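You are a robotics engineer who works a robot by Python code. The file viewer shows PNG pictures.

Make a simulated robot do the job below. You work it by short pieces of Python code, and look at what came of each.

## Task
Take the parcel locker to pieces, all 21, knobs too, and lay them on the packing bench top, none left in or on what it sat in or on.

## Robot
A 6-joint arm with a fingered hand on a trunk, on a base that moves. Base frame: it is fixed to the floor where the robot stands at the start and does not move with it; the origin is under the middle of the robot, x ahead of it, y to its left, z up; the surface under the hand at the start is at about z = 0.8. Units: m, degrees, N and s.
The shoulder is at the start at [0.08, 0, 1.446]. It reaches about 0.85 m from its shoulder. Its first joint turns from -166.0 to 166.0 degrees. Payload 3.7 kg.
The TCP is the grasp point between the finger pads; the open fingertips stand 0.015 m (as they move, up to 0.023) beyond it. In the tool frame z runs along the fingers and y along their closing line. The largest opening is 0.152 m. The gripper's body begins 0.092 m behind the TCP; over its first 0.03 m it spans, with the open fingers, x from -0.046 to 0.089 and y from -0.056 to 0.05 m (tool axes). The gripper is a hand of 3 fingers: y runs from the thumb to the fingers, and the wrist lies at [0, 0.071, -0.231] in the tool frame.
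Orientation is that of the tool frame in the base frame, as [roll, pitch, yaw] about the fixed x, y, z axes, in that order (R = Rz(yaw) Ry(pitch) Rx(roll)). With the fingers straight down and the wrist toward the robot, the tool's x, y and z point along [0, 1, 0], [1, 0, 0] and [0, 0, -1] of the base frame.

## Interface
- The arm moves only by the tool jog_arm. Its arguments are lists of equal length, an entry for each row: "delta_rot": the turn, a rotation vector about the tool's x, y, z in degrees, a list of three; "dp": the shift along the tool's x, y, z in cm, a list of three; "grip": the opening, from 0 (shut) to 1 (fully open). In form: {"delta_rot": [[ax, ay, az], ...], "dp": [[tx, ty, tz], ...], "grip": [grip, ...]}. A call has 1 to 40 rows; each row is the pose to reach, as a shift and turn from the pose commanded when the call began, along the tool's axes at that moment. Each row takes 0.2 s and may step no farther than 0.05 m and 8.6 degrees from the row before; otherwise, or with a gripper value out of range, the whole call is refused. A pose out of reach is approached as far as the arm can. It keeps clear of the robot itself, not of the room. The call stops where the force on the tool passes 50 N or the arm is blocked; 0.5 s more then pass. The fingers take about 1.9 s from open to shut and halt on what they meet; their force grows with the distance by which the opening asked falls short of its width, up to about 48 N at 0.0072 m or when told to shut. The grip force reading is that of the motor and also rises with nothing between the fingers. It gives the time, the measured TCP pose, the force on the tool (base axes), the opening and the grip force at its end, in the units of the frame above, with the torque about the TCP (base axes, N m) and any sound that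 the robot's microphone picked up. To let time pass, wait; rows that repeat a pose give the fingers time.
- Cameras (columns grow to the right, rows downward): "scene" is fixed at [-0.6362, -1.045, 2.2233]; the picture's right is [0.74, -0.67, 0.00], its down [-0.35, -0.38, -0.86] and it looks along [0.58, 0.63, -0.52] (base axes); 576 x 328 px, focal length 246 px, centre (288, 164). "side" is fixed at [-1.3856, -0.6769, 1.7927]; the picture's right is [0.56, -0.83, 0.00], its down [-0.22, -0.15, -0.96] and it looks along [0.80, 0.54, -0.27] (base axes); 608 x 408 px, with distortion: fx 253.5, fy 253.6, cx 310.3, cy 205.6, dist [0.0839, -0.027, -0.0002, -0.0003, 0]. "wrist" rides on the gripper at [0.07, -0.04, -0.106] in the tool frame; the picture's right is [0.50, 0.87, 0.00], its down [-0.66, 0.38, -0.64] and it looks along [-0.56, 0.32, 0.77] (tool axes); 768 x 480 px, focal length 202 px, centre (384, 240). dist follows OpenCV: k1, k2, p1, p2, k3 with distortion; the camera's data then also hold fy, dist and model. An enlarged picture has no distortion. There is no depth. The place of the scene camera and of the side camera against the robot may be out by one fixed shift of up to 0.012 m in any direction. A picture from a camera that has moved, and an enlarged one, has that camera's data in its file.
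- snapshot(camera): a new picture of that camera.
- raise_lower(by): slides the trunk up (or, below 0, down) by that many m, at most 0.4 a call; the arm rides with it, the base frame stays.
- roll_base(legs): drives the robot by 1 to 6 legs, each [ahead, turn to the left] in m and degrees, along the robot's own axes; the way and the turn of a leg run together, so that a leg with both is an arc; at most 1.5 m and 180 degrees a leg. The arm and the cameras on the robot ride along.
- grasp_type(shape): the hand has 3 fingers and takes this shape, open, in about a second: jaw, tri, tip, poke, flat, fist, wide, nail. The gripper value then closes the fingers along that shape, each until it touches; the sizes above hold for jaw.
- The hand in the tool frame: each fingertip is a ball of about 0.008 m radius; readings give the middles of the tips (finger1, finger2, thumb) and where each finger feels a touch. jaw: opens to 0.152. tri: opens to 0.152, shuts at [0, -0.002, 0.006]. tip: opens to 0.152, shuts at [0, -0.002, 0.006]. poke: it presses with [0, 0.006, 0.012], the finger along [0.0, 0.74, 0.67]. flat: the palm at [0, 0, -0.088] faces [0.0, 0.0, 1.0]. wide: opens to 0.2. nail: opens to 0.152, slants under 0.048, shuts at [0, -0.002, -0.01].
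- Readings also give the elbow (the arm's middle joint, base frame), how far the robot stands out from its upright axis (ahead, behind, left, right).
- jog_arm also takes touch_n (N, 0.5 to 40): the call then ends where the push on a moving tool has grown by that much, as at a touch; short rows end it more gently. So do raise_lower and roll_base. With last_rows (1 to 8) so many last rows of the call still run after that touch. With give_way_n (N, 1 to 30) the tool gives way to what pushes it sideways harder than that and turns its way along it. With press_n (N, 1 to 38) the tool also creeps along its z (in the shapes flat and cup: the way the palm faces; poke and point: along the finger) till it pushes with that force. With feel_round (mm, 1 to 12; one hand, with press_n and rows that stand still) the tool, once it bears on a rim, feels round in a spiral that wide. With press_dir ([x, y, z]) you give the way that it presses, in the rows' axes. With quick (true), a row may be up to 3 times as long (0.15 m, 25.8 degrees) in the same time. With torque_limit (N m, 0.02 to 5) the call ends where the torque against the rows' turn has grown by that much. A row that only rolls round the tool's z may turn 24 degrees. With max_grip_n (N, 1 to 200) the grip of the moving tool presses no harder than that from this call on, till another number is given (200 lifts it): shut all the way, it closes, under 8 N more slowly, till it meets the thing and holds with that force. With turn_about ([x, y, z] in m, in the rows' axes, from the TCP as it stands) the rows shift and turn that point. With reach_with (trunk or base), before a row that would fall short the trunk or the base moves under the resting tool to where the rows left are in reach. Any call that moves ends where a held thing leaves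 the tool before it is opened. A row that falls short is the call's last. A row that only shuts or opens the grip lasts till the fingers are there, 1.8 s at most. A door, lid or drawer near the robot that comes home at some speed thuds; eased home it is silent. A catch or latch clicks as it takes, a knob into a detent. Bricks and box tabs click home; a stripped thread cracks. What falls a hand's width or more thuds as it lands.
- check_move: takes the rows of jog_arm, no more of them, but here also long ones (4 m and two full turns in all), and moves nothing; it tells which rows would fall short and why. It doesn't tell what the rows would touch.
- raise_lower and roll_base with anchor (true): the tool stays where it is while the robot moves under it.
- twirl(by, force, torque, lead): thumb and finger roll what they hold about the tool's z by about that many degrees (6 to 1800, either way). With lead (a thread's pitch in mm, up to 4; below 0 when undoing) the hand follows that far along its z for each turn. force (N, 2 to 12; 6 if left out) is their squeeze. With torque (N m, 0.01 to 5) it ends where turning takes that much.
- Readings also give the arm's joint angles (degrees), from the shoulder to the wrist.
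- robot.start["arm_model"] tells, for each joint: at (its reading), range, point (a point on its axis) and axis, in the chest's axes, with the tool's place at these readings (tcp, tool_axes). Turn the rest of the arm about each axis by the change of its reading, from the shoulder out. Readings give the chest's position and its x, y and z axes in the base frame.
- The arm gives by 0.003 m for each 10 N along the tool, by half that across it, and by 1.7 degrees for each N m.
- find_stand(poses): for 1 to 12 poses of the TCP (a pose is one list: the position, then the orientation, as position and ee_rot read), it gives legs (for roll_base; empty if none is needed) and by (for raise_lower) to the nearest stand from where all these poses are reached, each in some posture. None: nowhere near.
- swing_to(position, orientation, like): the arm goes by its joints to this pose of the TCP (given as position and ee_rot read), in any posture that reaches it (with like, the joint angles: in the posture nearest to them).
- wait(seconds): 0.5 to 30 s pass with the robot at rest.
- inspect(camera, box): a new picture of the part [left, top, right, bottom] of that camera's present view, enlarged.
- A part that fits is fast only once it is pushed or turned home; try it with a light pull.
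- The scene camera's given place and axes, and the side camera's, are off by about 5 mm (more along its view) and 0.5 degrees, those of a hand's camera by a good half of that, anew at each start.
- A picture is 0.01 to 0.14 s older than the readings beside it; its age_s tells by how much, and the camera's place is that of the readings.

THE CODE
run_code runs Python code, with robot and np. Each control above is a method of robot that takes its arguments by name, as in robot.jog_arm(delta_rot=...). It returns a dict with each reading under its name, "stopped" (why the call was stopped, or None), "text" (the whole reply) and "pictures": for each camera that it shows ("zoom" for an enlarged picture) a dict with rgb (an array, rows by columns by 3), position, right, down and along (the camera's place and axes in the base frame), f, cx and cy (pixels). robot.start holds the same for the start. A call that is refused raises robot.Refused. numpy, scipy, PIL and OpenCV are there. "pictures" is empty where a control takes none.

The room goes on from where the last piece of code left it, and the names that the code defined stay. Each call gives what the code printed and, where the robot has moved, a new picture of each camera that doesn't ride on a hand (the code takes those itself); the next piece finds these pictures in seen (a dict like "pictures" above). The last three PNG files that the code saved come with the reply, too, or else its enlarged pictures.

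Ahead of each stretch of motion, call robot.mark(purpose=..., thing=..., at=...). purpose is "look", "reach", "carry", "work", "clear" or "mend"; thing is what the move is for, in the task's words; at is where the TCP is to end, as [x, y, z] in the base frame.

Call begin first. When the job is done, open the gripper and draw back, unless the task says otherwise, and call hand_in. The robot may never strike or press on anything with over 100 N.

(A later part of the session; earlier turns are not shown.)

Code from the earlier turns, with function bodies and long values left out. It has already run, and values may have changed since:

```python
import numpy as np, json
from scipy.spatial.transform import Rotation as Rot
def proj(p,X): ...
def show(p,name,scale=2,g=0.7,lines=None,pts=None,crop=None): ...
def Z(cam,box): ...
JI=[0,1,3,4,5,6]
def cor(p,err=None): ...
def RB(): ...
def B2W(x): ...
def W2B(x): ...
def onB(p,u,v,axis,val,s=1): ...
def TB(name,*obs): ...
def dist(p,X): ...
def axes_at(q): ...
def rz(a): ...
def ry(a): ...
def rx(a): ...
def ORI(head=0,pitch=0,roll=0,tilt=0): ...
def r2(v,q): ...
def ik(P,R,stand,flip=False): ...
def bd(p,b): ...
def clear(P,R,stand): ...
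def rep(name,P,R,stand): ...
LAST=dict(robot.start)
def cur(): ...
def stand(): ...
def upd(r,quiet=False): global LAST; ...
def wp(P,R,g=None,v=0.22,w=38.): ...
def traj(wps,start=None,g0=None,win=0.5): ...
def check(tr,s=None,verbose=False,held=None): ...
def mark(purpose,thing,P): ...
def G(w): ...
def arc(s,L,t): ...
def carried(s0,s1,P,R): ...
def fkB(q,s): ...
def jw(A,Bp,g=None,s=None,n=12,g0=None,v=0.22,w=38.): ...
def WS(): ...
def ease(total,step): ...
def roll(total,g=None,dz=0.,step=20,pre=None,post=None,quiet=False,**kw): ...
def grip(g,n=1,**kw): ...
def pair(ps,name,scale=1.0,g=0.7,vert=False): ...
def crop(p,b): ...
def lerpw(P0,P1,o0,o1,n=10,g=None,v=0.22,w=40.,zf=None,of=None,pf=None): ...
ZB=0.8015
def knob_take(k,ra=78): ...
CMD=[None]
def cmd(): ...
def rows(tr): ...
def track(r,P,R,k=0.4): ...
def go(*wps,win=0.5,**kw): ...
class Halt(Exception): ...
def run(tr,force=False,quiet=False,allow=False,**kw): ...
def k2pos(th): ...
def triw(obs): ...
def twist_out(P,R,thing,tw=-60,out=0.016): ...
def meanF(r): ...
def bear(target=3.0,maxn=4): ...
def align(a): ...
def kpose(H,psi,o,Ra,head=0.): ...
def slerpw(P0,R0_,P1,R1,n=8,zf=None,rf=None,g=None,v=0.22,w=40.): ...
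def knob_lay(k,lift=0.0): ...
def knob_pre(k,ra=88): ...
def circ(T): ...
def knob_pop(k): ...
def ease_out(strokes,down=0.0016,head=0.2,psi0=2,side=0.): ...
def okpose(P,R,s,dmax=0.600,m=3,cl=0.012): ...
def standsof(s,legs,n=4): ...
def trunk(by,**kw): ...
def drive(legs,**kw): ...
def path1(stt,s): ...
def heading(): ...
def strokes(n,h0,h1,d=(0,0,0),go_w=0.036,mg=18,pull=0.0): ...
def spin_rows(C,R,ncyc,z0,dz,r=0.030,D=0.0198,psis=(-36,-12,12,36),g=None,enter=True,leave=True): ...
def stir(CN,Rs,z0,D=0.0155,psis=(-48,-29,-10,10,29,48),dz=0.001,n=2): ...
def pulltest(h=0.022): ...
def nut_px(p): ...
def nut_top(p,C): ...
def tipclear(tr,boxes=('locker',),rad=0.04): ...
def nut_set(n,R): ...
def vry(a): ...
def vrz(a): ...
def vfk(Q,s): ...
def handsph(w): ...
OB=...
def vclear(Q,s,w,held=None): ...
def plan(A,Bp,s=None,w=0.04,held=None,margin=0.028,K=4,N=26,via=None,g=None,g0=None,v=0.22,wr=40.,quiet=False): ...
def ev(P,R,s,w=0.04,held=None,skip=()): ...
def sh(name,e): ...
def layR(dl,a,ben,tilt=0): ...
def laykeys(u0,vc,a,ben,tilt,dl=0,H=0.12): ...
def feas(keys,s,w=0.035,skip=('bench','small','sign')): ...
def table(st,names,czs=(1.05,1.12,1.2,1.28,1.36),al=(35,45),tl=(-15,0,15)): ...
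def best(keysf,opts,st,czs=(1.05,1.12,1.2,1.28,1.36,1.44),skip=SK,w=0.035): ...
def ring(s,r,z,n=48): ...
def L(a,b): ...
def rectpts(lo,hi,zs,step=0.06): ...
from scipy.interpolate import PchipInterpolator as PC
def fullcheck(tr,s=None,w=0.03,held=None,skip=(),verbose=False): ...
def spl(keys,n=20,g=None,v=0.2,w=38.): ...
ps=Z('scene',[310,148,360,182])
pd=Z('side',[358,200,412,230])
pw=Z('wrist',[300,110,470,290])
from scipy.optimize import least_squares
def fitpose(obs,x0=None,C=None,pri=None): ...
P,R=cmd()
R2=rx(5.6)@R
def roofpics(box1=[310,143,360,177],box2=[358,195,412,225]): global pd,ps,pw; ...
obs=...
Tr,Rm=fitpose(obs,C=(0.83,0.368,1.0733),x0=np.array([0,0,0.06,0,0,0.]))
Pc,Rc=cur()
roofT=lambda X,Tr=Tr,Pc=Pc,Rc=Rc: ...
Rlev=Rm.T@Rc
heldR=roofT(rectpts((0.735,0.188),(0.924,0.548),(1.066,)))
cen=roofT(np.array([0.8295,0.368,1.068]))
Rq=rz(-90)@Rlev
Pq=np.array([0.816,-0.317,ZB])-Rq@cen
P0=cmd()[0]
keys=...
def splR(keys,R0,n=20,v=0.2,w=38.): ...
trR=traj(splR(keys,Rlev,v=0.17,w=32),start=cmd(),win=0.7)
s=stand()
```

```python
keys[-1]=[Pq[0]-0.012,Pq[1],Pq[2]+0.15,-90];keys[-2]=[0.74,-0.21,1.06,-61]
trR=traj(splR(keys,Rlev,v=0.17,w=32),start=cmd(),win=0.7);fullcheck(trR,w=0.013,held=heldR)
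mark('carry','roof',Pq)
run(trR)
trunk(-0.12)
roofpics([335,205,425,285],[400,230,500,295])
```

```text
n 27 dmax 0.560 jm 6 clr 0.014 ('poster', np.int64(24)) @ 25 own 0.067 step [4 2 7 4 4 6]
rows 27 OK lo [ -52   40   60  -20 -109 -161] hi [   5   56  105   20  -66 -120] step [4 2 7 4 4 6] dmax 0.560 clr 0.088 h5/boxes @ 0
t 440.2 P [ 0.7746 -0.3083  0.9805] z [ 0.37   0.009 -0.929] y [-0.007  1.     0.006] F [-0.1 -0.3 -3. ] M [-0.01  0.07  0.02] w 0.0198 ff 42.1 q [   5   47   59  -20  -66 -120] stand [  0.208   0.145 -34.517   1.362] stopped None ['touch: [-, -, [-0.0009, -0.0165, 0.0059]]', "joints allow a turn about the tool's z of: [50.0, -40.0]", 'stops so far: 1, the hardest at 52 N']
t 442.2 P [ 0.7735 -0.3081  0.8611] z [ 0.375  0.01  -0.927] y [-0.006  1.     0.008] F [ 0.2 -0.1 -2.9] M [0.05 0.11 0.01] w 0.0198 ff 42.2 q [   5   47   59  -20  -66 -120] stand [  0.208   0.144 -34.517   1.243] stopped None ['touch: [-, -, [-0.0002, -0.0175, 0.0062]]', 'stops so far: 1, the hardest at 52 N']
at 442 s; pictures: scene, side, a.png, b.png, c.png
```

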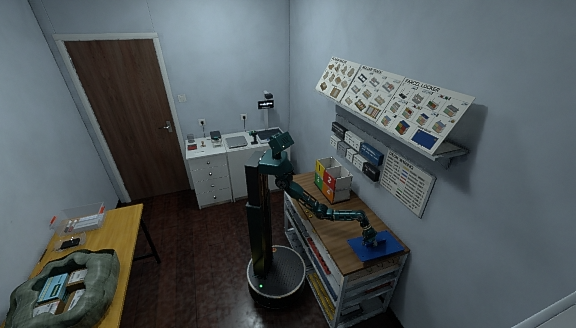

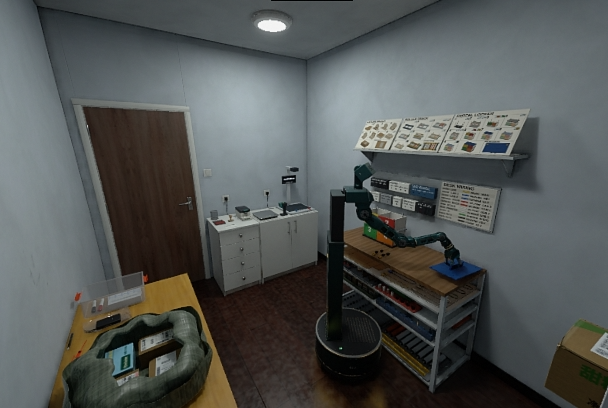

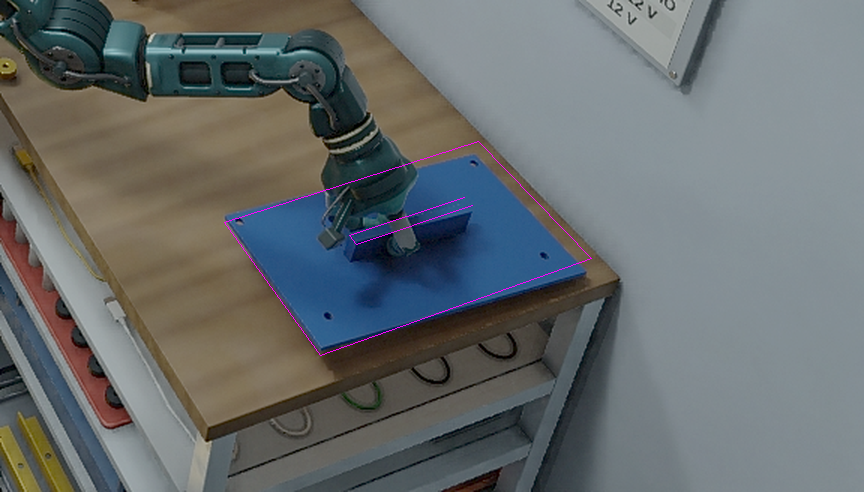

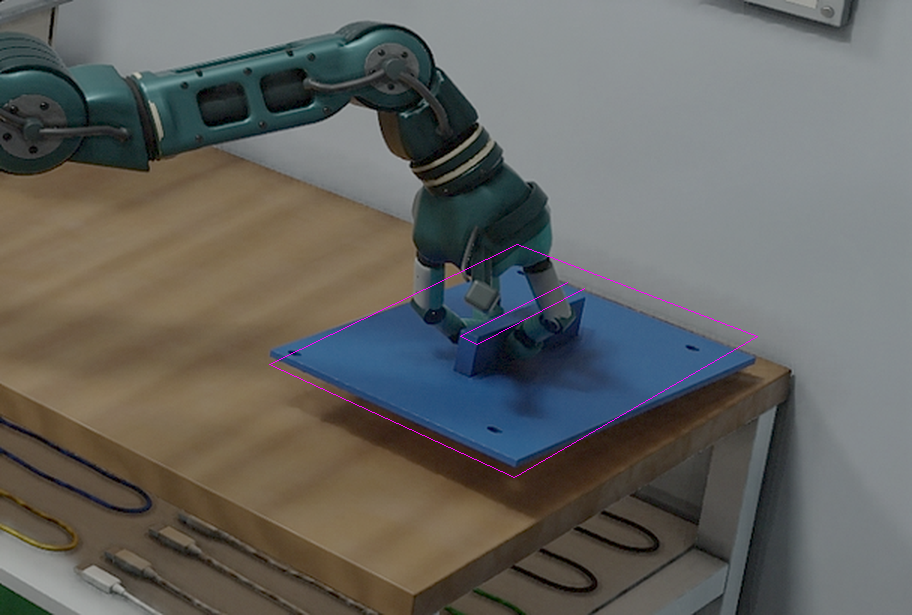

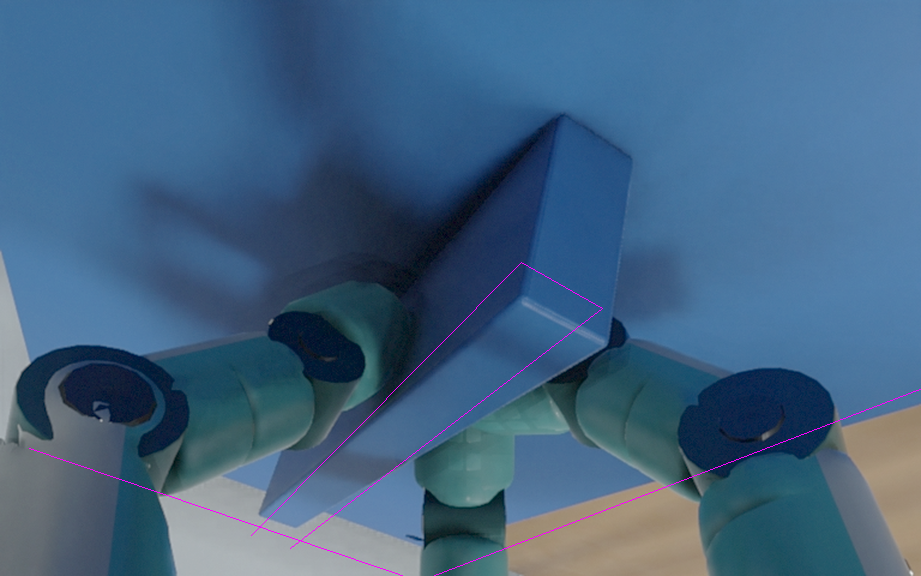

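```python
obs=[((0.924,0.188,1.0733),ps,1.5,320,346),((0.735,0.188,1.0733),ps,1.5,224,217),((0.735,0.548,1.0733),ps,1.5,476,153),((0.924,0.548,1.0733),ps,1.5,586,270),((0.735,0.188,1.0733),pd,1.5,270,350),((0.924,0.188,1.0733),pd,1.5,515,460),((0.924,0.548,1.0733),pd,1.5,754,356),
((0.8365,0.2897,1.1065),pw,1.2,524,302),((0.8235,0.2897,1.1065),pw,1.2,607,343),((0.8365,0.447,1.1065),pw,1.2,258,514),((0.8365,0.2897,1.0733),pw,1.2,562,114)]
Tr,Rm=fitpose(obs,C=(0.83,0.368,1.0733),x0=np.array([0,-0.68,-0.23,0,0,-90.]))
cs=np.array([(0.735,0.548,1.068),(0.735,0.188,1.068),(0.924,0.188,1.068),(0.924,0.548,1.068)]);print(np.round(Tr(cs),4))
```

```text
fit [-0.0298 -0.6869 -0.2354] [ -4.1   3.1 -90.3] res mm [ 0.2  0.2  0.4 -2.2 -1.2  0.2  0.6 -0.5 -0.7  0.7 -0.3 -0.3  0.5 -0.5
 -0.5 -0.9 -0.5 -0.6 -0.1 -0.4 -0.4 -0.5]
[[ 0.9798 -0.2253  0.8173]
 [ 0.6209 -0.2226  0.8459]
 [ 0.6197 -0.4116  0.848 ]
 [ 0.9785 -0.4143  0.8194]]
at 442 s; pictures: none, as the robot has not moved
```

```python
P,R=cur()
go(wp(P+[0.019,0,-0.010],R,v=0.05),win=0.3)
r=go(wp(P+[0.019,0,-0.040],R,v=0.025),win=0.2,touch_n=5,allow=True)
ps=Z('scene',[335,215,425,285]);pd=Z('side',[410,245,500,295]);pw=Z('wrist',[300,110,470,290])
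show(ps,'a.png',1.5,g=0.55);show(pd,'b.png',1.5,g=0.55)
```

```text
rows 4 OK lo [   4   47   50  -21  -66 -120] hi [   5   50   58  -20  -61 -117] step [0 1 4 1 2 1] dmax 0.577 clr 0.104 h0/bench @ 3
t 443.3 P [ 0.7928 -0.3093  0.8507] z [ 0.373  0.007 -0.928] y [-0.003  1.     0.006] F [-0.7 -0.4 -4.5] M [0.03 0.1  0.02] w 0.0198 ff 41.7 q [   4   51   50  -22  -61 -116] stand [  0.208   0.144 -34.517   1.243] stopped None ['touch: [-, -, [0.0005, -0.0165, 0.0056]]', "joints allow a turn about the tool's z of: [30.0, -40.0]", 'stops so far: 1, the hardest at 52 N']
rows 7 OK lo [   4   50   43  -23  -61 -116] hi [   4   51   49  -22  -55 -114] step [0 0 1 0 1 1] dmax 0.587 clr 0.074 h0/bench @ 6
t 445.2 P [ 0.7925 -0.3082  0.8299] z [ 0.381  0.007 -0.925] y [-0.006  1.     0.005] F [ 0.4 -0.5 -1.8] M [ 0.02 -0.09  0.01] w 0.0199 ff 42.1 q [   4   50   46  -22  -57 -114] stand [  0.207   0.144 -34.517   1.243] stopped stopped in row 7: the force on the tool changed by as much as was asked; the commanded pose now lies on the row's line, as far along as the tool got ['touch: [-, -, [-0.0003, -0.0161, 0.0066]]', "joints allow a turn about the tool's z of: [20.0, -40.0]", 'stops so far: 1, the hardest at 52 N', "stopped in row 7: the force on the tool changed by as much as was asked; the commanded pose now lies on the row's line, as far along as the tool got"]
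at 445 s; pictures: scene, side, a.png, b.png
```

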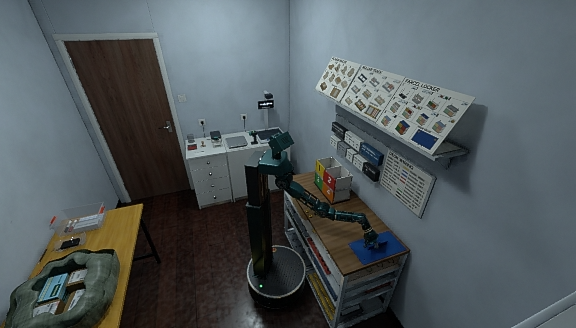

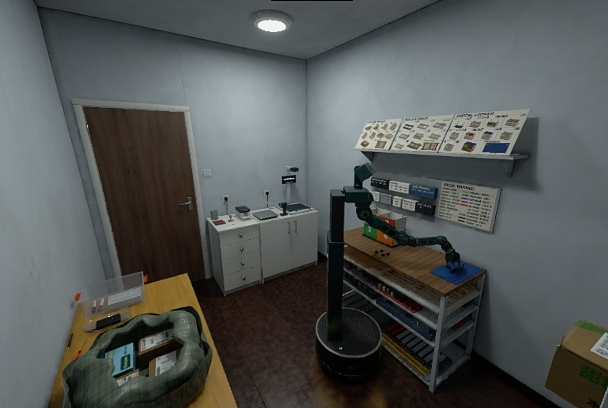

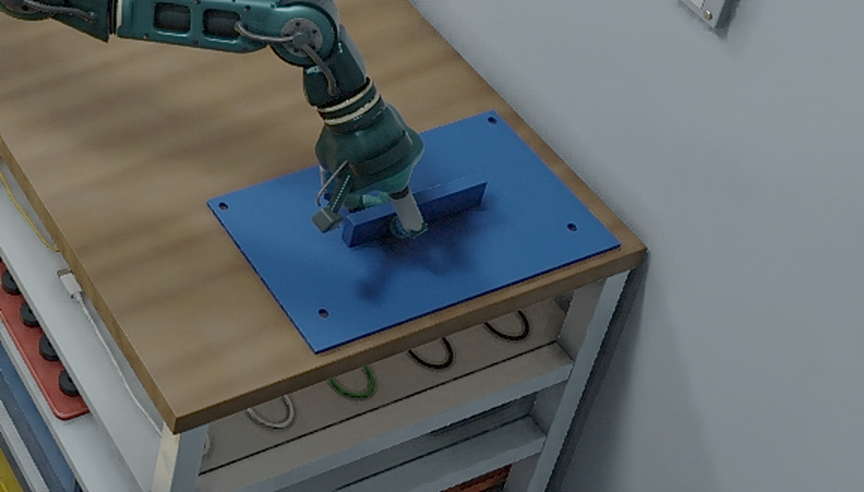

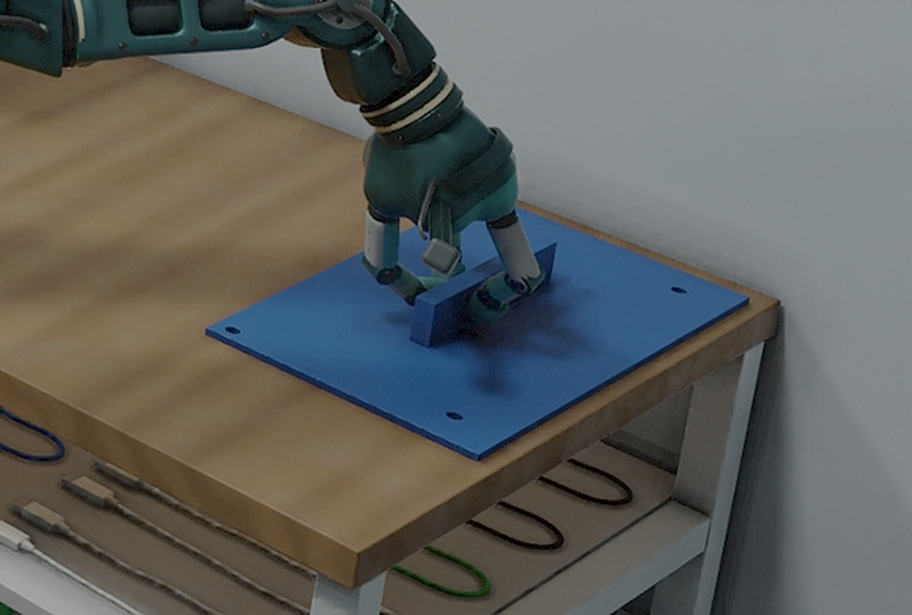

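```python
print(np.round([onB(ps,*x,2,ZB+0.006,1.5) for x in ((207,203),(316,351),(620,245),(494,111))],4))
ps=Z('scene',[308,153,362,207]);pd=Z('side',[358,203,412,250])
show(ps,'a.png',2.4,g=0.55);show(pd,'b.png',2.2,g=0.55)
```

```text
[[ 0.6397 -0.2265  0.8075]
 [ 0.641  -0.4124  0.8075]
 [ 0.9975 -0.4154  0.8075]
 [ 0.9998 -0.2268  0.8075]]
at 445 s; pictures: a.png, b.png
```

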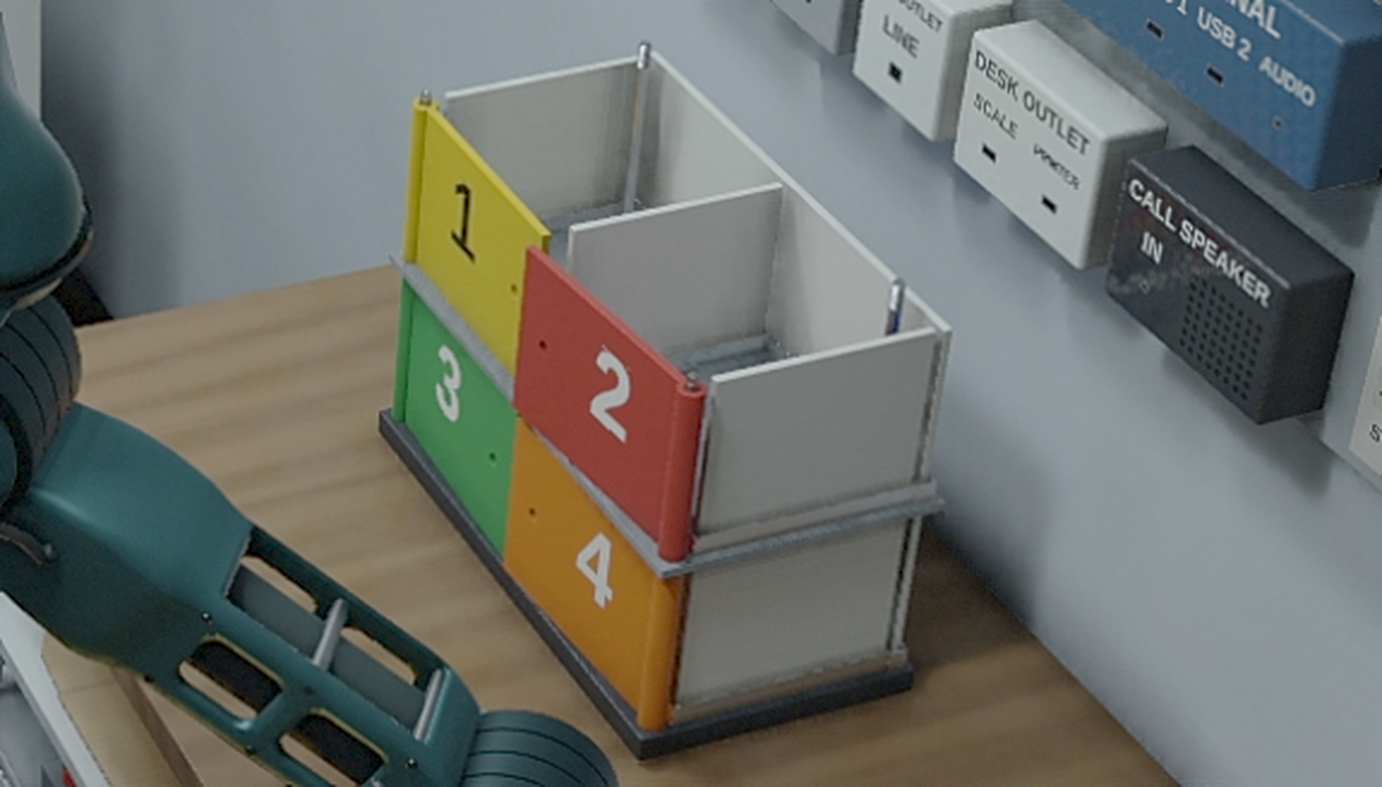

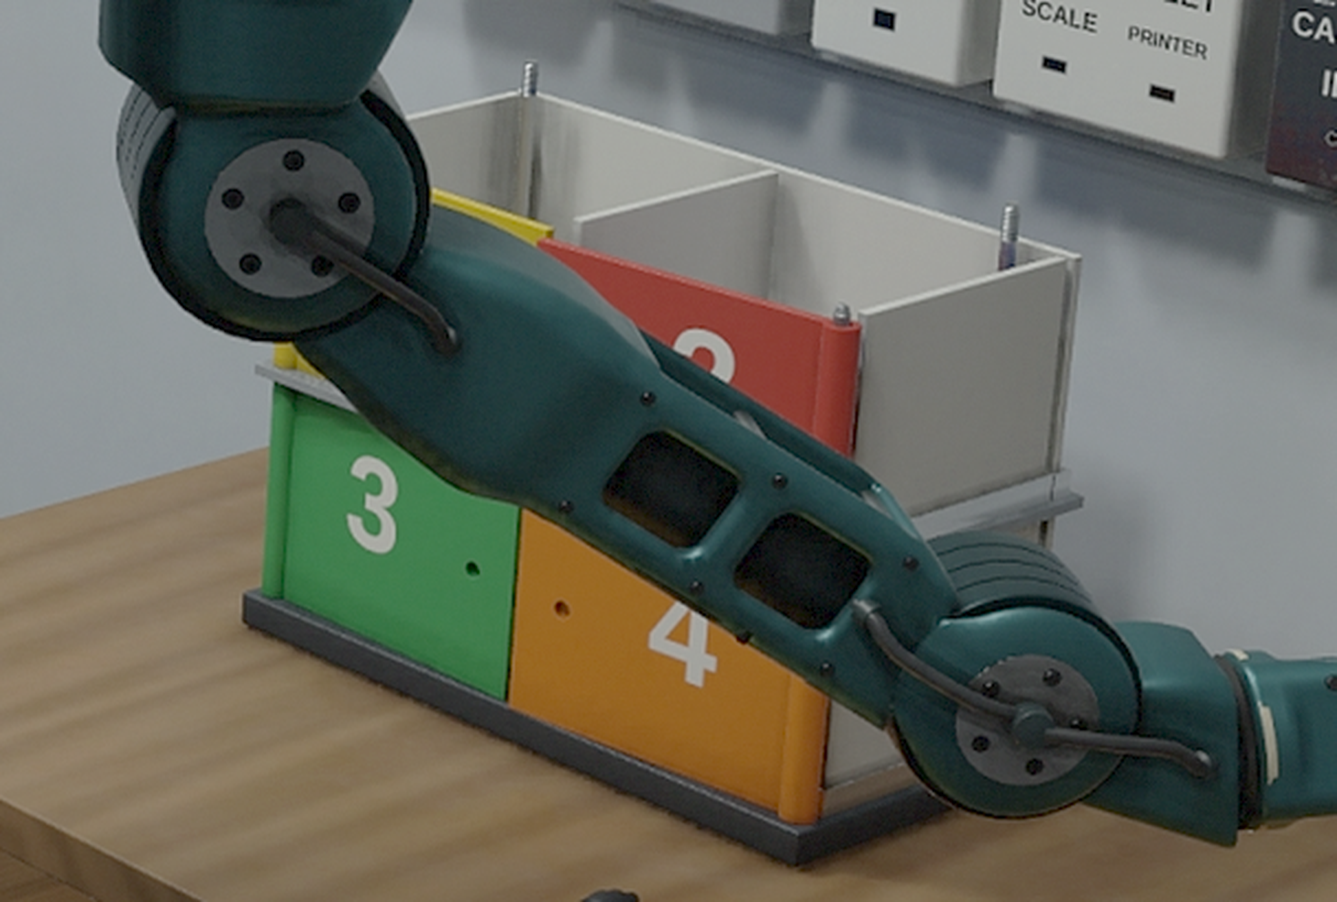

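```python
for n,a,b in (('div front',(572,227),(580,217)),('div rear',(779,186),(775,172)),('R front',(715,379),(864,312)),('R rear',(932,330),(1063,256)),('back R',(947,329),(1077,257)),('d2 free',(530,247),(541,240)),('d1 free',(546,236),(549,231)),('rodFR',(692,376),(842,305)),('rodRR',(897,281),(1011,205)),('rodRL',(643,43),(530,62))):
    TB(n,(ps,2.4,*a),(pd,2.2,*b))
for n,a in (('L front',(447,94)),('back L',(652,53)),('L rear',(640,57))): print(n,onB(ps,*a,2,1.067,2.4).round(4))
```

```text
div front [0.7594 0.3644 1.0706] [0.0002 0.0002]
div rear [0.9014 0.3646 1.0686] [0.0002 0.0002]
R front [0.761  0.1986 1.0686] [0.0002 0.0002]
R rear [0.9005 0.1961 1.0704] [0.0002 0.0002]
back R [0.9111 0.1963 1.0681] [0.0001 0.0001]
d2 free [0.7304 0.3621 1.0646] [0.0001 0.0001]
d1 free [0.7455 0.3704 1.0641] [0.0002 0.0002]
rodFR [0.7456 0.1989 1.0745] [0.0005 0.0005]
rodRR [0.889  0.2192 1.0918] [0.0002 0.0002]
rodRL [0.8875 0.5132 1.0925] [0.0002 0.0002]
L front [0.7626 0.5378 1.067 ]
back L [0.9109 0.5389 1.067 ]
L rear [0.9011 0.537  1.067 ]
at 445 s; pictures: none, as the robot has not moved
```

```python
ZB=0.802
def laypath(u0,vc,H,t,ben,a0,a1,tilt=0,dl=0,xo=0.,dc=0.018,rend=0.052,zc=0.003,back=0.03,n=6,yaw1=0.):
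    """near edge middle at (u0,vc); xo: grip's offset to the left of the middle; dc: tip centres below the pinched edge.
    gives start pose, pivot rows, release rows (P,R,w)"""
    D=rz(dl)@[1.,0,0];Lf=rz(dl)@[0,1.,0];Z_=np.array([0,0,1.]);Fe=np.array([u0,vc,ZB])+D*H+Lf*xo;Rb=0.008;Lg=H-dc
    r0=(0.016+t-0.003)/1.5
    sup=lambda r:np.array([0,-r if ben=='T' else r/2,0.006])
    def ball(th,Lg_): th=np.radians(th);return Fe-D*(Lg_*np.cos(th)+(Rb-.0015)*np.sin(th))+Z_*(Lg_*np.sin(th)-(Rb-.0015)*np.cos(th))
    the=np.degrees(np.arcsin((2*Rb+zc)/(Lg+0.005)));piv=[]
    for k in np.linspace(0,1,n+1):
        th=a0+(the-a0)*k;a=a0+(a1-a0)*k;rho=np.radians(a-th);r=r0/np.cos(rho)
        R=rz(yaw1*k)@layR(dl,a,ben,tilt*(1-0.0*k));Bc=ball(th,Lg+0.5*1.5*r0*np.tan(rho))
        piv.append((Bc-R@sup(r),R,2*(r-0.008)))
    rel=[];r1=r
    for k in np.linspace(0,1,7)[1:]:
        r=r1+(rend-r1)*k;Bk=Bc-D*back*max(0,(k-0.25)/0.75)
        if ben=='F': Bk=Bk+Z_*abs(R[2,0])*r*0.866
        rel.append((Bk-R@sup(r),R,2*(r-0.008)))
    return piv[0],piv[1:],rel
def lay_ok(st,*a,**k):
    S0,piv,rel=laypath(*a,**k)
    return feas([(S0[0]+[0,0,0.008],S0[1]),piv[-1][:2],rel[1][:2],rel[-1][:2]],st,0.04)[0]
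OB['locker']=([0.728,0.188,0.8],[0.927,0.549,1.075])
slots={'D4':(0.890,-0.1215,-0.023),'D3':(0.757,-0.1215,-0.023),'D3r':(0.757,-0.1215,0.023),'D2':(0.624,-0.1215,0.023),'D1':(0.492,-0.157,0.023),'D1l':(0.492,-0.157,-0.023),'Sa':(0.492,0.02,0),'Sb':(0.492,-0.339,0),'F2':(0.612,0.38,0),'F1':(0.483,0.385,0),'L1':(0.49,0.645,0),'L2':(0.622,0.645,0),'L3':(0.757,0.645,0),'L4':(0.89,0.645,0)}
def table2(st,names,czs=(1.12,1.18,1.24,1.3,1.36,1.42),bens='TF'):
    print('stand',st,czs)
    for n in names:
        u0,vc,xo=slots[n]
        for ben in bens:
            row=[]
            for cz in czs:
                b=max((lay_ok((*st,cz),u0,vc,0.12,0.005,ben,a0,a1,tl,xo=xo),a0,tl) for a0,a1 in (((35,47),) if ben=='T' else ((35,40),(45,45))) for tl in (-15,0,15))
                row.append('%4.0f(%d,%3d)'%b if b[0]>0 else '     --     ')
            print('%-4s'%n,ben,' '.join(row))
s=stand()
table2((s[0],s[1],s[2]),['D4','D3','D3r','D2','D1','Sa','Sb','F2','F1'])
table2((s[0],s[1],30.),['Sa','F2','F1','L1','L2','L3','L4'])
```

```text
stand (np.float64(0.20743789389123213), np.float64(0.14447297386698288), np.float64(-34.51748019409658)) (1.12, 1.18, 1.24, 1.3, 1.36, 1.42)
D4   T    5(35,  0)    8(35,-15)      --           --           --           --     
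D4   F    8(45,-15)   18(45,  0)   22(35, 15)    6(45, 15)      --           --     
D3   T      --           --         1(35,-15)   12(35,-15)   24(35,-15)   10(35,-15)
D3   F   36(35,-15)   48(35,-15)   53(35,  0)   45(45, 15)   27(45, 15)    3(45, 15)
D3r  T      --           --           --         9(35,-15)   21(35,-15)   16(35,-15)
D3r  F   31(35,-15)   44(35,-15)   49(35,-15)   46(45,  0)   34(45, 15)    9(45, 15)
D2   T      --           --           --         2(35,-15)   14(35,-15)   27(35,-15)
D2   F   21(35,-15)   30(35,-15)   34(45,-15)   32(45,-15)   35(45,-15)   26(45,  0)
D1   T      --           --           --         4(35,-15)    7(35,  0)   20(35,  0)
D1   F   17(35,-15)   18(35,  0)   18(45,  0)   17(45,  0)   19(35,  0)   23(35,  0)
Sa   T      --           --           --           --           --           --     
Sa   F      --           --           --           --           --         5(35,-15)
Sb   T      --           --         1(35,-15)   12(35,-15)   24(35,-15)   25(35,-15)
Sb   F   35(35, 15)   36(35, 15)   36(35, 15)   37(45, 15)   15(45, 15)      --     
F2   T      --           --           --         5(35, 15)   18(35, 15)   25(35,  0)
F2   F   17(35,  0)   22(35,-15)   23(35,-15)   23(35,-15)   23(35,-15)   17(45,-15)
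F1   T      --           --           --         4(35, 15)   18(35, 15)   23(35, 15)
F1   F    9(35,  0)   17(35,-15)   28(35,-15)   30(35,-15)   27(45,-15)   22(45,-15)
stand (np.float64(0.20743789389123213), np.float64(0.14447297386698288), 30.0) (1.12, 1.18, 1.24, 1.3, 1.36, 1.42)
Sa   T      --           --           --         4(35,-15)   11(35,-15)   21(35,  0)
Sa   F    8(35,-15)   14(35,-15)   20(35,  0)   28(35, 15)   33(35, 15)   32(35, 15)
F2   T      --           --           --         1(35, 15)   14(35, 15)   24(35, 15)
F2   F   19(35, 15)   25(35, 15)   25(35, 15)   25(35, 15)   25(35, 15)   24(35,  0)
F1   T      --           --           --         1(35, 15)    7(35,  0)   12(35,  0)
F1   F   15(35, 15)   13(35,  0)   13(35,  0)   12(45, 15)   14(35,  0)   18(35,  0)
L1   T      --           --         3(35, 15)   14(35, 15)   26(35, 15)   18(35, 15)
L1   F   34(35,-15)   35(35,-15)   36(45,-15)   29(45,-15)    8(45,-15)      --     
L2   T      --         0(35,-15)   10(35, 15)   21(35, 15)   13(35, 15)      --     
L2   F   43(35,-15)   43(35,-15)   37(45,-15)   19(45,-15)      --           --     
L3   T    2(35, 15)    2(35, 15)    1(35, 15)      --           --           --     
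L3   F    1(35,  0)    1(35,  0)      --           --           --           --     
L4   T      --           --           --           --           --           --     
L4   F      --           --           --           --           --           --
at 445 s; pictures: none, as the robot has not moved
```

```python
s=stand()
for n,czs in (('D4',(1.18,1.243)),('D3',(1.243,1.33)),('D2',(1.33,)),('D1',(1.33,))):
    u0,vc,xo=slots[n]
    for cz in czs:
      for ben,a0,a1,tl in (('F',45,45,0),('F',40,45,-15),('F',40,45,15),('T',35,47,-12)):
        S0,piv,rel=laypath(u0,vc,0.118,0.005,ben,a0,a1,tl,xo=xo)
        print(n,cz,ben,a0,tl,[ (np.round(ik(P,R,s[:3]+(cz,),flip=(ben=='F'))[0][JI]).astype(int).tolist(),round(ik(P,R,s[:3]+(cz,))[1],3)) for P,R,w in (S0,piv[-1],rel[-1])])
for cz in (1.243,1.30,1.36):
  for nm,P in (('DL',[0.744,0.481,1.052]),('DR',[0.738,0.255,1.052])):
    for tl in (0,-12,12): sh('%s %.2f %d'%(nm,cz,tl),ev(P,ORI(180+(5 if nm=='DR' else 0),0,0,tl),s[:3]+(cz,),skip=['locker']))
```

```text
D4 1.18 F 45 0 [([-6, 41, 67, -126, 36, -51], np.float64(0.543)), ([-4, 34, 68, -118, 35, -60], np.float64(0.541)), ([-3, 32, 76, -123, 38, -54], np.float64(0.522))]
D4 1.18 F 40 -15 [([0, 46, 50, -94, 46, -73], np.float64(0.577)), ([1, 43, 50, -98, 48, -72], np.float64(0.577)), ([2, 40, 61, -104, 50, -62], np.float64(0.556))]
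D4 1.18 F 40 15 [([-12, 33, 75, -146, 20, -42], np.float64(0.523)), ([-11, 29, 75, -147, 22, -43], np.float64(0.523)), ([-10, 27, 83, -152, 28, -37], np.float64(0.5))]
D4 1.18 T 35 -12 [([-14, 51, 61, -4, -95, -13], np.float64(0.557)), ([-14, 57, 45, -8, -97, -13], np.float64(0.584)), ([-14, 57, 51, -8, -102, -14], np.float64(0.576))]
D4 1.243 F 45 0 [([-6, 40, 55, -108, 30, -72], np.float64(0.568)), ([-4, 35, 53, -96, 30, -86], np.float64(0.572)), ([-3, 31, 63, -105, 33, -75], np.float64(0.552))]
D4 1.243 F 40 -15 [([0, 51, 25, -76, 48, -100], np.float64(0.604)), ([1, 53, 13, -74, 50, -107], np.float64(0.607)), ([2, 41, 45, -91, 48, -82], np.float64(0.585))]
D4 1.243 F 40 15 [([-12, 32, 63, -108, 12, -81], np.float64(0.553)), ([-11, 29, 61, -112, 13, -79], np.float64(0.556)), ([-10, 26, 72, -133, 17, -57], np.float64(0.531))]
D4 1.243 T 35 -12 [([-14, 49, 51, -4, -83, -12], np.float64(0.575)), ([-14, 58, 28, -8, -81, -11], np.float64(0.602)), ([-14, 56, 40, -8, -90, -13], np.float64(0.592))]
D3 1.243 F 45 0 [([3, 18, 93, -120, 45, -54], np.float64(0.471)), ([6, 13, 89, -110, 44, -67], np.float64(0.483)), ([8, 11, 94, -113, 47, -63], np.float64(0.465))]
D3 1.243 F 40 -15 [([11, 23, 78, -96, 57, -68], np.float64(0.516)), ([12, 21, 75, -98, 59, -70], np.float64(0.523)), ([14, 19, 83, -101, 61, -63], np.float64(0.502))]
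D3 1.243 F 40 15 [([-4, 10, 97, -129, 25, -58], np.float64(0.455)), ([-2, 8, 95, -127, 26, -62], np.float64(0.463)), ([-1, 6, 102, -132, 31, -55], np.float64(0.438))]
D3 1.243 T 35 -12 [([-7, 26, 95, -2, -104, -19], np.float64(0.462)), ([-9, 29, 87, -8, -109, -21], np.float64(0.488)), ([-8, 30, 91, -8, -114, -22], np.float64(0.476))]
D3 1.33 F 45 0 [([3, 17, 75, -101, 39, -80], np.float64(0.523)), ([6, 15, 67, -88, 40, -97], np.float64(0.542)), ([8, 12, 75, -93, 42, -90], np.float64(0.524))]
D3 1.33 F 40 -15 [([11, 26, 55, -83, 57, -93], np.float64(0.569)), ([12, 26, 49, -85, 58, -96], np.float64(0.579)), ([14, 21, 61, -90, 59, -86], np.float64(0.556))]
D3 1.33 F 40 15 [([-4, 10, 79, -83, 20, -106], np.float64(0.514)), ([-2, 9, 74, -83, 21, -110], np.float64(0.525)), ([-1, 5, 83, -97, 22, -94], np.float64(0.5))]
D3 1.33 T 35 -12 [([-7, 22, 82, -2, -87, -19], np.float64(0.504)), ([-9, 26, 72, -7, -92, -19], np.float64(0.53)), ([-8, 26, 78, -7, -98, -19], np.float64(0.514))]
D2 1.33 F 45 0 [([13, -5, 103, -104, 49, -75], np.float64(0.433)), ([18, -8, 94, -94, 53, -90], np.float64(0.465)), ([21, -10, 99, -96, 56, -87], np.float64(0.448))]
D2 1.33 F 40 -15 [([22, 2, 88, -89, 68, -80], np.float64(0.484)), ([24, 2, 83, -92, 70, -83], np.float64(0.5)), ([27, 0, 90, -94, 73, -78], np.float64(0.478))]
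D2 1.33 F 40 15 [([4, -13, 104, -90, 27, -99], np.float64(0.431)), ([7, -14, 99, -89, 30, -104], np.float64(0.449)), ([10, -17, 106, -96, 33, -97], np.float64(0.425))]
D2 1.33 T 35 -12 [([-3, -1, 113, 0, -95, -23], np.float64(0.395)), ([-5, 2, 107, -7, -102, -23], np.float64(0.42)), ([-5, 3, 112, -7, -108, -24], np.float64(0.401))]
D1 1.33 F 45 0 [([44, -10, 108, -97, 79, -81], np.float64(0.415)), ([51, -10, 97, -95, 85, -93], np.float64(0.457)), ([55, -11, 100, -95, 89, -90], np.float64(0.445))]
D1 1.33 F 40 -15 [([48, 0, 91, -89, 94, -79], np.float64(0.475)), ([51, 0, 85, -95, 96, -85], np.float64(0.496)), ([54, 0, 90, -94, 100, -80], np.float64(0.478))]
D1 1.33 F 40 15 [([43, -20, 109, -89, 66, -101], np.float64(0.411)), ([47, -20, 103, -92, 70, -106], np.float64(0.435)), ([53, -21, 108, -93, 76, -102], np.float64(0.414))]
D1 1.33 T 35 -12 [([25, -13, 125, 8, -96, -49], np.float64(0.349)), ([19, -11, 120, -4, -101, -47], np.float64(0.367)), ([20, -10, 125, -4, -106, -48], np.float64(0.347))]
DL 1.24 0 [ -78   67   62  -27  -97 -147] d 0.554 clr 0.084 ('rodL', np.int64(13)) col 0.229 jm 18(4)
DL 1.24 -12 [ -74   61   75  -17  -98 -144] d 0.522 clr 0.087 ('rodL', np.int64(13)) col 0.230 jm 17(4)
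DL 1.24 12 [ -82   75   42  -35  -93 -147] d 0.588 clr 0.081 ('rodL', np.int64(13)) col 0.228 jm 22(4)
DR 1.24 0 [ -55   51  106  -11 -118 -173] d 0.424 clr 0.091 ('rodR', np.int64(13)) col 0.259 jm -3(4)
DR 1.24 -12 [ -49   49  109    3 -117 -164] d 0.413 clr 0.088 ('rodR', np.int64(13)) col 0.272 jm -2(4)
DR 1.24 12 [ -61   52  102  -25 -116  178] d 0.439 clr 0.095 ('rodR', np.int64(13)) col 0.245 jm -6(5)
DL 1.30 0 [ -78   61   62  -26  -92 -145] d 0.553 clr 0.084 ('rodL', np.int64(13)) col 0.219 jm 23(4)
DL 1.30 -12 [ -74   55   76  -17  -92 -142] d 0.522 clr 0.087 ('rodL', np.int64(13)) col 0.216 jm 23(4)
DL 1.30 12 [ -82   69   43  -35  -89 -144] d 0.588 clr 0.081 ('rodL', np.int64(13)) col 0.222 jm 26(4)
DR 1.30 0 [ -55   43  106  -11 -110 -172] d 0.422 clr 0.091 ('rodR', np.int64(13)) col 0.236 jm 0(5)
DR 1.30 -12 [ -49   41  109    3 -109 -164] d 0.412 clr 0.088 ('rodR', np.int64(13)) col 0.246 jm 6(4)
DR 1.30 12 [ -61   44  102  -24 -109 -178] d 0.438 clr 0.095 ('rodR', np.int64(13)) col 0.223 jm -6(5)
DL 1.36 0 [ -78   56   60  -26  -85 -142] d 0.558 clr 0.084 ('rodL', np.int64(13)) col 0.208 jm 30(4)
DL 1.36 -12 [ -74   50   73  -17  -85 -140] d 0.528 clr 0.087 ('rodL', np.int64(13)) col 0.202 jm 30(4)
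DL 1.36 12 [ -82   65   38  -36  -82 -139] d 0.593 clr 0.081 ('rodL', np.int64(13)) col 0.216 jm 33(5)
DR 1.36 0 [ -55   36  105  -10 -101 -170] d 0.429 clr 0.091 ('rodR', np.int64(13)) col 0.211 jm 2(5)
DR 1.36 -12 [ -49   34  107    3 -100 -165] d 0.420 clr 0.088 ('rodR', np.int64(13)) col 0.220 jm 7(5)
DR 1.36 12 [ -61   37  100  -23 -101 -174] d 0.445 clr 0.095 ('rodR', np.int64(13)) col 0.200 jm -2(5)
at 445 s; pictures: none, as the robot has not moved
```

```python
OB['roof']=([0.64,-0.414,0.8],[0.999,-0.226,0.808]);OB['sign']=([0.74,-0.327,0.8],[0.90,-0.313,0.841])
P,R=cur()
Rg=ORI(180,0,0,-10);Pg=np.array([0.742,0.481,1.0525])
A1=(P+[-0.008,0,0.04],R);B1=(Pg+[0,-0.003,0.045],Rg)
wps=plan(A1,B1,w=0.036)
tr0=[(P+[0,0,0.0005],R,G(0.028)),(P+[0,0,0.002],R,G(0.034)),(P+[0,0,0.003],R,G(0.036))]
tr=tr0+traj([wp(P+[-0.002,0,0.02],R,v=0.08),wp(*A1,v=0.15)]+wps,start=(P+[0,0,0.003],R),g0=G(0.036))
fullcheck(tr,w=0.036,skip=['sign','roof'],verbose=True)
```

```text
plan cost 5.42 len 0.87 clr 0.004 (locker, sphere 6, at 25) own 0.239 zmax 1.122
[ 0.793 -0.308  0.83 ] [   4   50   46  -22  -57 -115] d 0.583 clr 0.004 ('bench', np.int64(6)) col 0.353 jm 44(2)
[ 0.793 -0.308  0.832] [   4   50   47  -22  -57 -115] d 0.582 clr 0.006 ('bench', np.int64(6)) col 0.353 jm 45(2)
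[ 0.793 -0.308  0.833] [   4   50   47  -22  -57 -115] d 0.582 clr 0.007 ('bench', np.int64(6)) col 0.353 jm 45(2)
[ 0.792 -0.308  0.836] [   4   50   48  -22  -58 -115] d 0.581 clr 0.010 ('bench', np.int64(6)) col 0.353 jm 46(2)
[ 0.79  -0.308  0.848] [   4   49   51  -21  -61 -117] d 0.575 clr 0.022 ('bench', np.int64(6)) col 0.352 jm 49(2)
[ 0.79  -0.298  0.868] [   3   49   57  -20  -66 -120] d 0.565 clr 0.042 ('bench', np.int64(6)) col 0.350 jm 49(4)
[ 0.794 -0.273  0.89 ] [   1   49   63  -20  -73 -124] d 0.553 clr 0.065 ('bench', np.int64(6)) col 0.350 jm 42(4)
[ 0.802 -0.239  0.911] [  -3   49   67  -20  -79 -128] d 0.543 clr 0.087 ('bench', np.int64(6)) col 0.351 jm 36(4)
[ 0.809 -0.203  0.932] [  -6   50   71  -20  -84 -131] d 0.533 clr 0.109 ('bench', np.int64(6)) col 0.352 jm 31(4)
[ 0.816 -0.168  0.953] [ -10   51   74  -20  -89 -135] d 0.525 clr 0.130 ('bench', np.int64(6)) col 0.353 jm 26(4)
[ 0.822 -0.132  0.974] [ -13   52   77  -20  -94 -137] d 0.518 clr 0.144 ('poster', np.int64(10)) col 0.354 jm 21(4)
[ 0.827 -0.095  0.995] [ -17   54   79  -21  -98 -140] d 0.512 clr 0.135 ('boxes', np.int64(10)) col 0.354 jm 17(4)
[ 0.832 -0.059  1.016] [ -21   56   81  -21 -101 -143] d 0.506 clr 0.115 ('boxes', np.int64(10)) col 0.352 jm 14(4)
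[ 0.835 -0.021  1.037] [ -25   57   83  -21 -104 -145] d 0.501 clr 0.102 ('boxes', np.int64(0)) col 0.348 jm 11(4)
[0.838 0.017 1.057] [ -29   59   84  -22 -106 -148] d 0.497 clr 0.092 ('boxes', np.int64(0)) col 0.344 jm 9(4)
[0.838 0.055 1.076] [ -33   61   85  -22 -108 -150] d 0.494 clr 0.086 ('locker', np.int64(11)) col 0.339 jm 7(4)
[0.838 0.095 1.092] [ -37   62   86  -22 -109 -152] d 0.492 clr 0.056 ('locker', np.int64(11)) col 0.333 jm 6(4)
[0.835 0.135 1.105] [ -41   64   86  -23 -110 -153] d 0.491 clr 0.027 ('locker', np.int64(9)) col 0.325 jm 5(4)
[0.83  0.176 1.114] [ -45   65   86  -23 -111 -154] d 0.491 clr 0.028 ('locker', np.int64(9)) col 0.317 jm 4(4)
[0.823 0.218 1.12 ] [ -50   66   86  -23 -111 -154] d 0.493 clr 0.027 ('locker', np.int64(6)) col 0.307 jm 4(4)
[0.815 0.258 1.122] [ -54   66   85  -22 -111 -154] d 0.496 clr 0.029 ('locker', np.int64(6)) col 0.297 jm 4(4)
[0.805 0.296 1.121] [ -58   66   84  -22 -111 -153] d 0.499 clr 0.028 ('locker', np.int64(6)) col 0.287 jm 4(4)
[0.794 0.334 1.118] [ -61   67   82  -22 -110 -152] d 0.504 clr 0.025 ('locker', np.int64(6)) col 0.277 jm 5(4)
[0.781 0.373 1.113] [ -65   67   80  -21 -109 -151] d 0.509 clr 0.020 ('locker', np.int64(6)) col 0.267 jm 6(4)
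[0.768 0.41  1.108] [ -69   67   78  -20 -107 -149] d 0.515 clr 0.015 ('locker', np.int64(6)) col 0.256 jm 8(4)
[0.754 0.447 1.102] [ -72   67   75  -20 -105 -148] d 0.522 clr 0.009 ('locker', np.int64(6)) col 0.247 jm 10(4)
[0.745 0.47  1.099] [ -74   68   73  -19 -103 -147] d 0.527 clr 0.006 ('locker', np.int64(6)) col 0.241 jm 12(4)
[0.742 0.478 1.098] [ -75   68   73  -19 -102 -146] d 0.529 clr 0.004 ('locker', np.int64(6)) col 0.239 jm 13(4)
n 28 dmax 0.583 jm 4 clr 0.004 ('locker', np.int64(6)) @ 27 own 0.239 step [4 2 6 1 6 4]
at 445 s; pictures: none, as the robot has not moved
```

```python
B1=(Pg+[0,-0.008,0.062],Rg)
wps=plan(A1,B1,w=0.036,margin=0.032)
tr=tr0+traj([wp(P+[-0.002,0,0.02],R,v=0.08),wp(*A1,v=0.15)]+wps+[wp(Pg+[0,-0.002,0.04],Rg,v=0.1)],start=(P+[0,0,0.003],R),g0=G(0.036))
fullcheck(tr[4:],w=0.036,skip=['sign','roof'])
def runm(tr,k,m1,m2,**kw):
    "one path, with a new mark after k rows"
    mark(*m1);run(tr[:k],quiet=True);mark(*m2);return run(tr[k:],**kw)
CMD[0]=None
runm(tr,6,('clear','roof',A1[0]),('reach','door 1',Pg))
def rectL(o,a,b): o,a,b=map(np.array,(o,a,b));c=[o,o+a,o+a+b,o+b];return [L(c[i],c[i-1]) for i in range(4)]
pw=Z('wrist',[240,40,530,330])
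ln=rectL([0.745,0.371,1.0645],[0.005,0,0],[0,0.165,0])+rectL([0.764,0.365,1.069],[0.141,0,0],[0,0.004,0])+rectL([0.764,0.537,1.069],[0.141,0,0],[0,0.004,0])+rectL([0.910,0.197,1.069],[0.004,0,0],[0,0.342,0])
show(cor(pw),'a.png',1.6,lines=ln);p0=WS();show(cor(p0),'b.png',1.6,lines=ln)
```

```text
plan cost 5.38 len 0.86 clr 0.014 (sign, sphere 6, at 0) own 0.243 zmax 1.131
n 26 dmax 0.576 jm 4 clr -0.001 ('locker', np.int64(6)) @ 25 own 0.238 step [4 2 6 1 6 4]
rows 6 OK lo [   3   49   46  -22  -66 -119] hi [   4   50   56  -20  -57 -115] step [1 1 5 1 5 3] dmax 0.583 clr 0.083 h0/bench @ 0
rows 24 OK lo [ -75   49   62  -22 -111 -154] hi [   1   69   88  -19  -72 -123] step [4 2 5 1 6 4] dmax 0.554 clr 0.080 h0/locker @ 23
t 453.0 P [0.7456 0.4812 1.0897] z [-0.007  0.169 -0.986] y [-1.     0.001  0.007] F [ 0.1 -0.8 -0.7] M [-0.01  0.01  0.02] w 0.0365 ff 0.0 q [ -75   68   71  -19 -101 -146] stand [  0.207   0.145 -34.517   1.242] stopped None ["joints allow a turn about the tool's z of: [60.0, -30.0]", 'stops so far: 1, the hardest at 52 N']
at 453 s; pictures: scene, side, a.png, b.png
```

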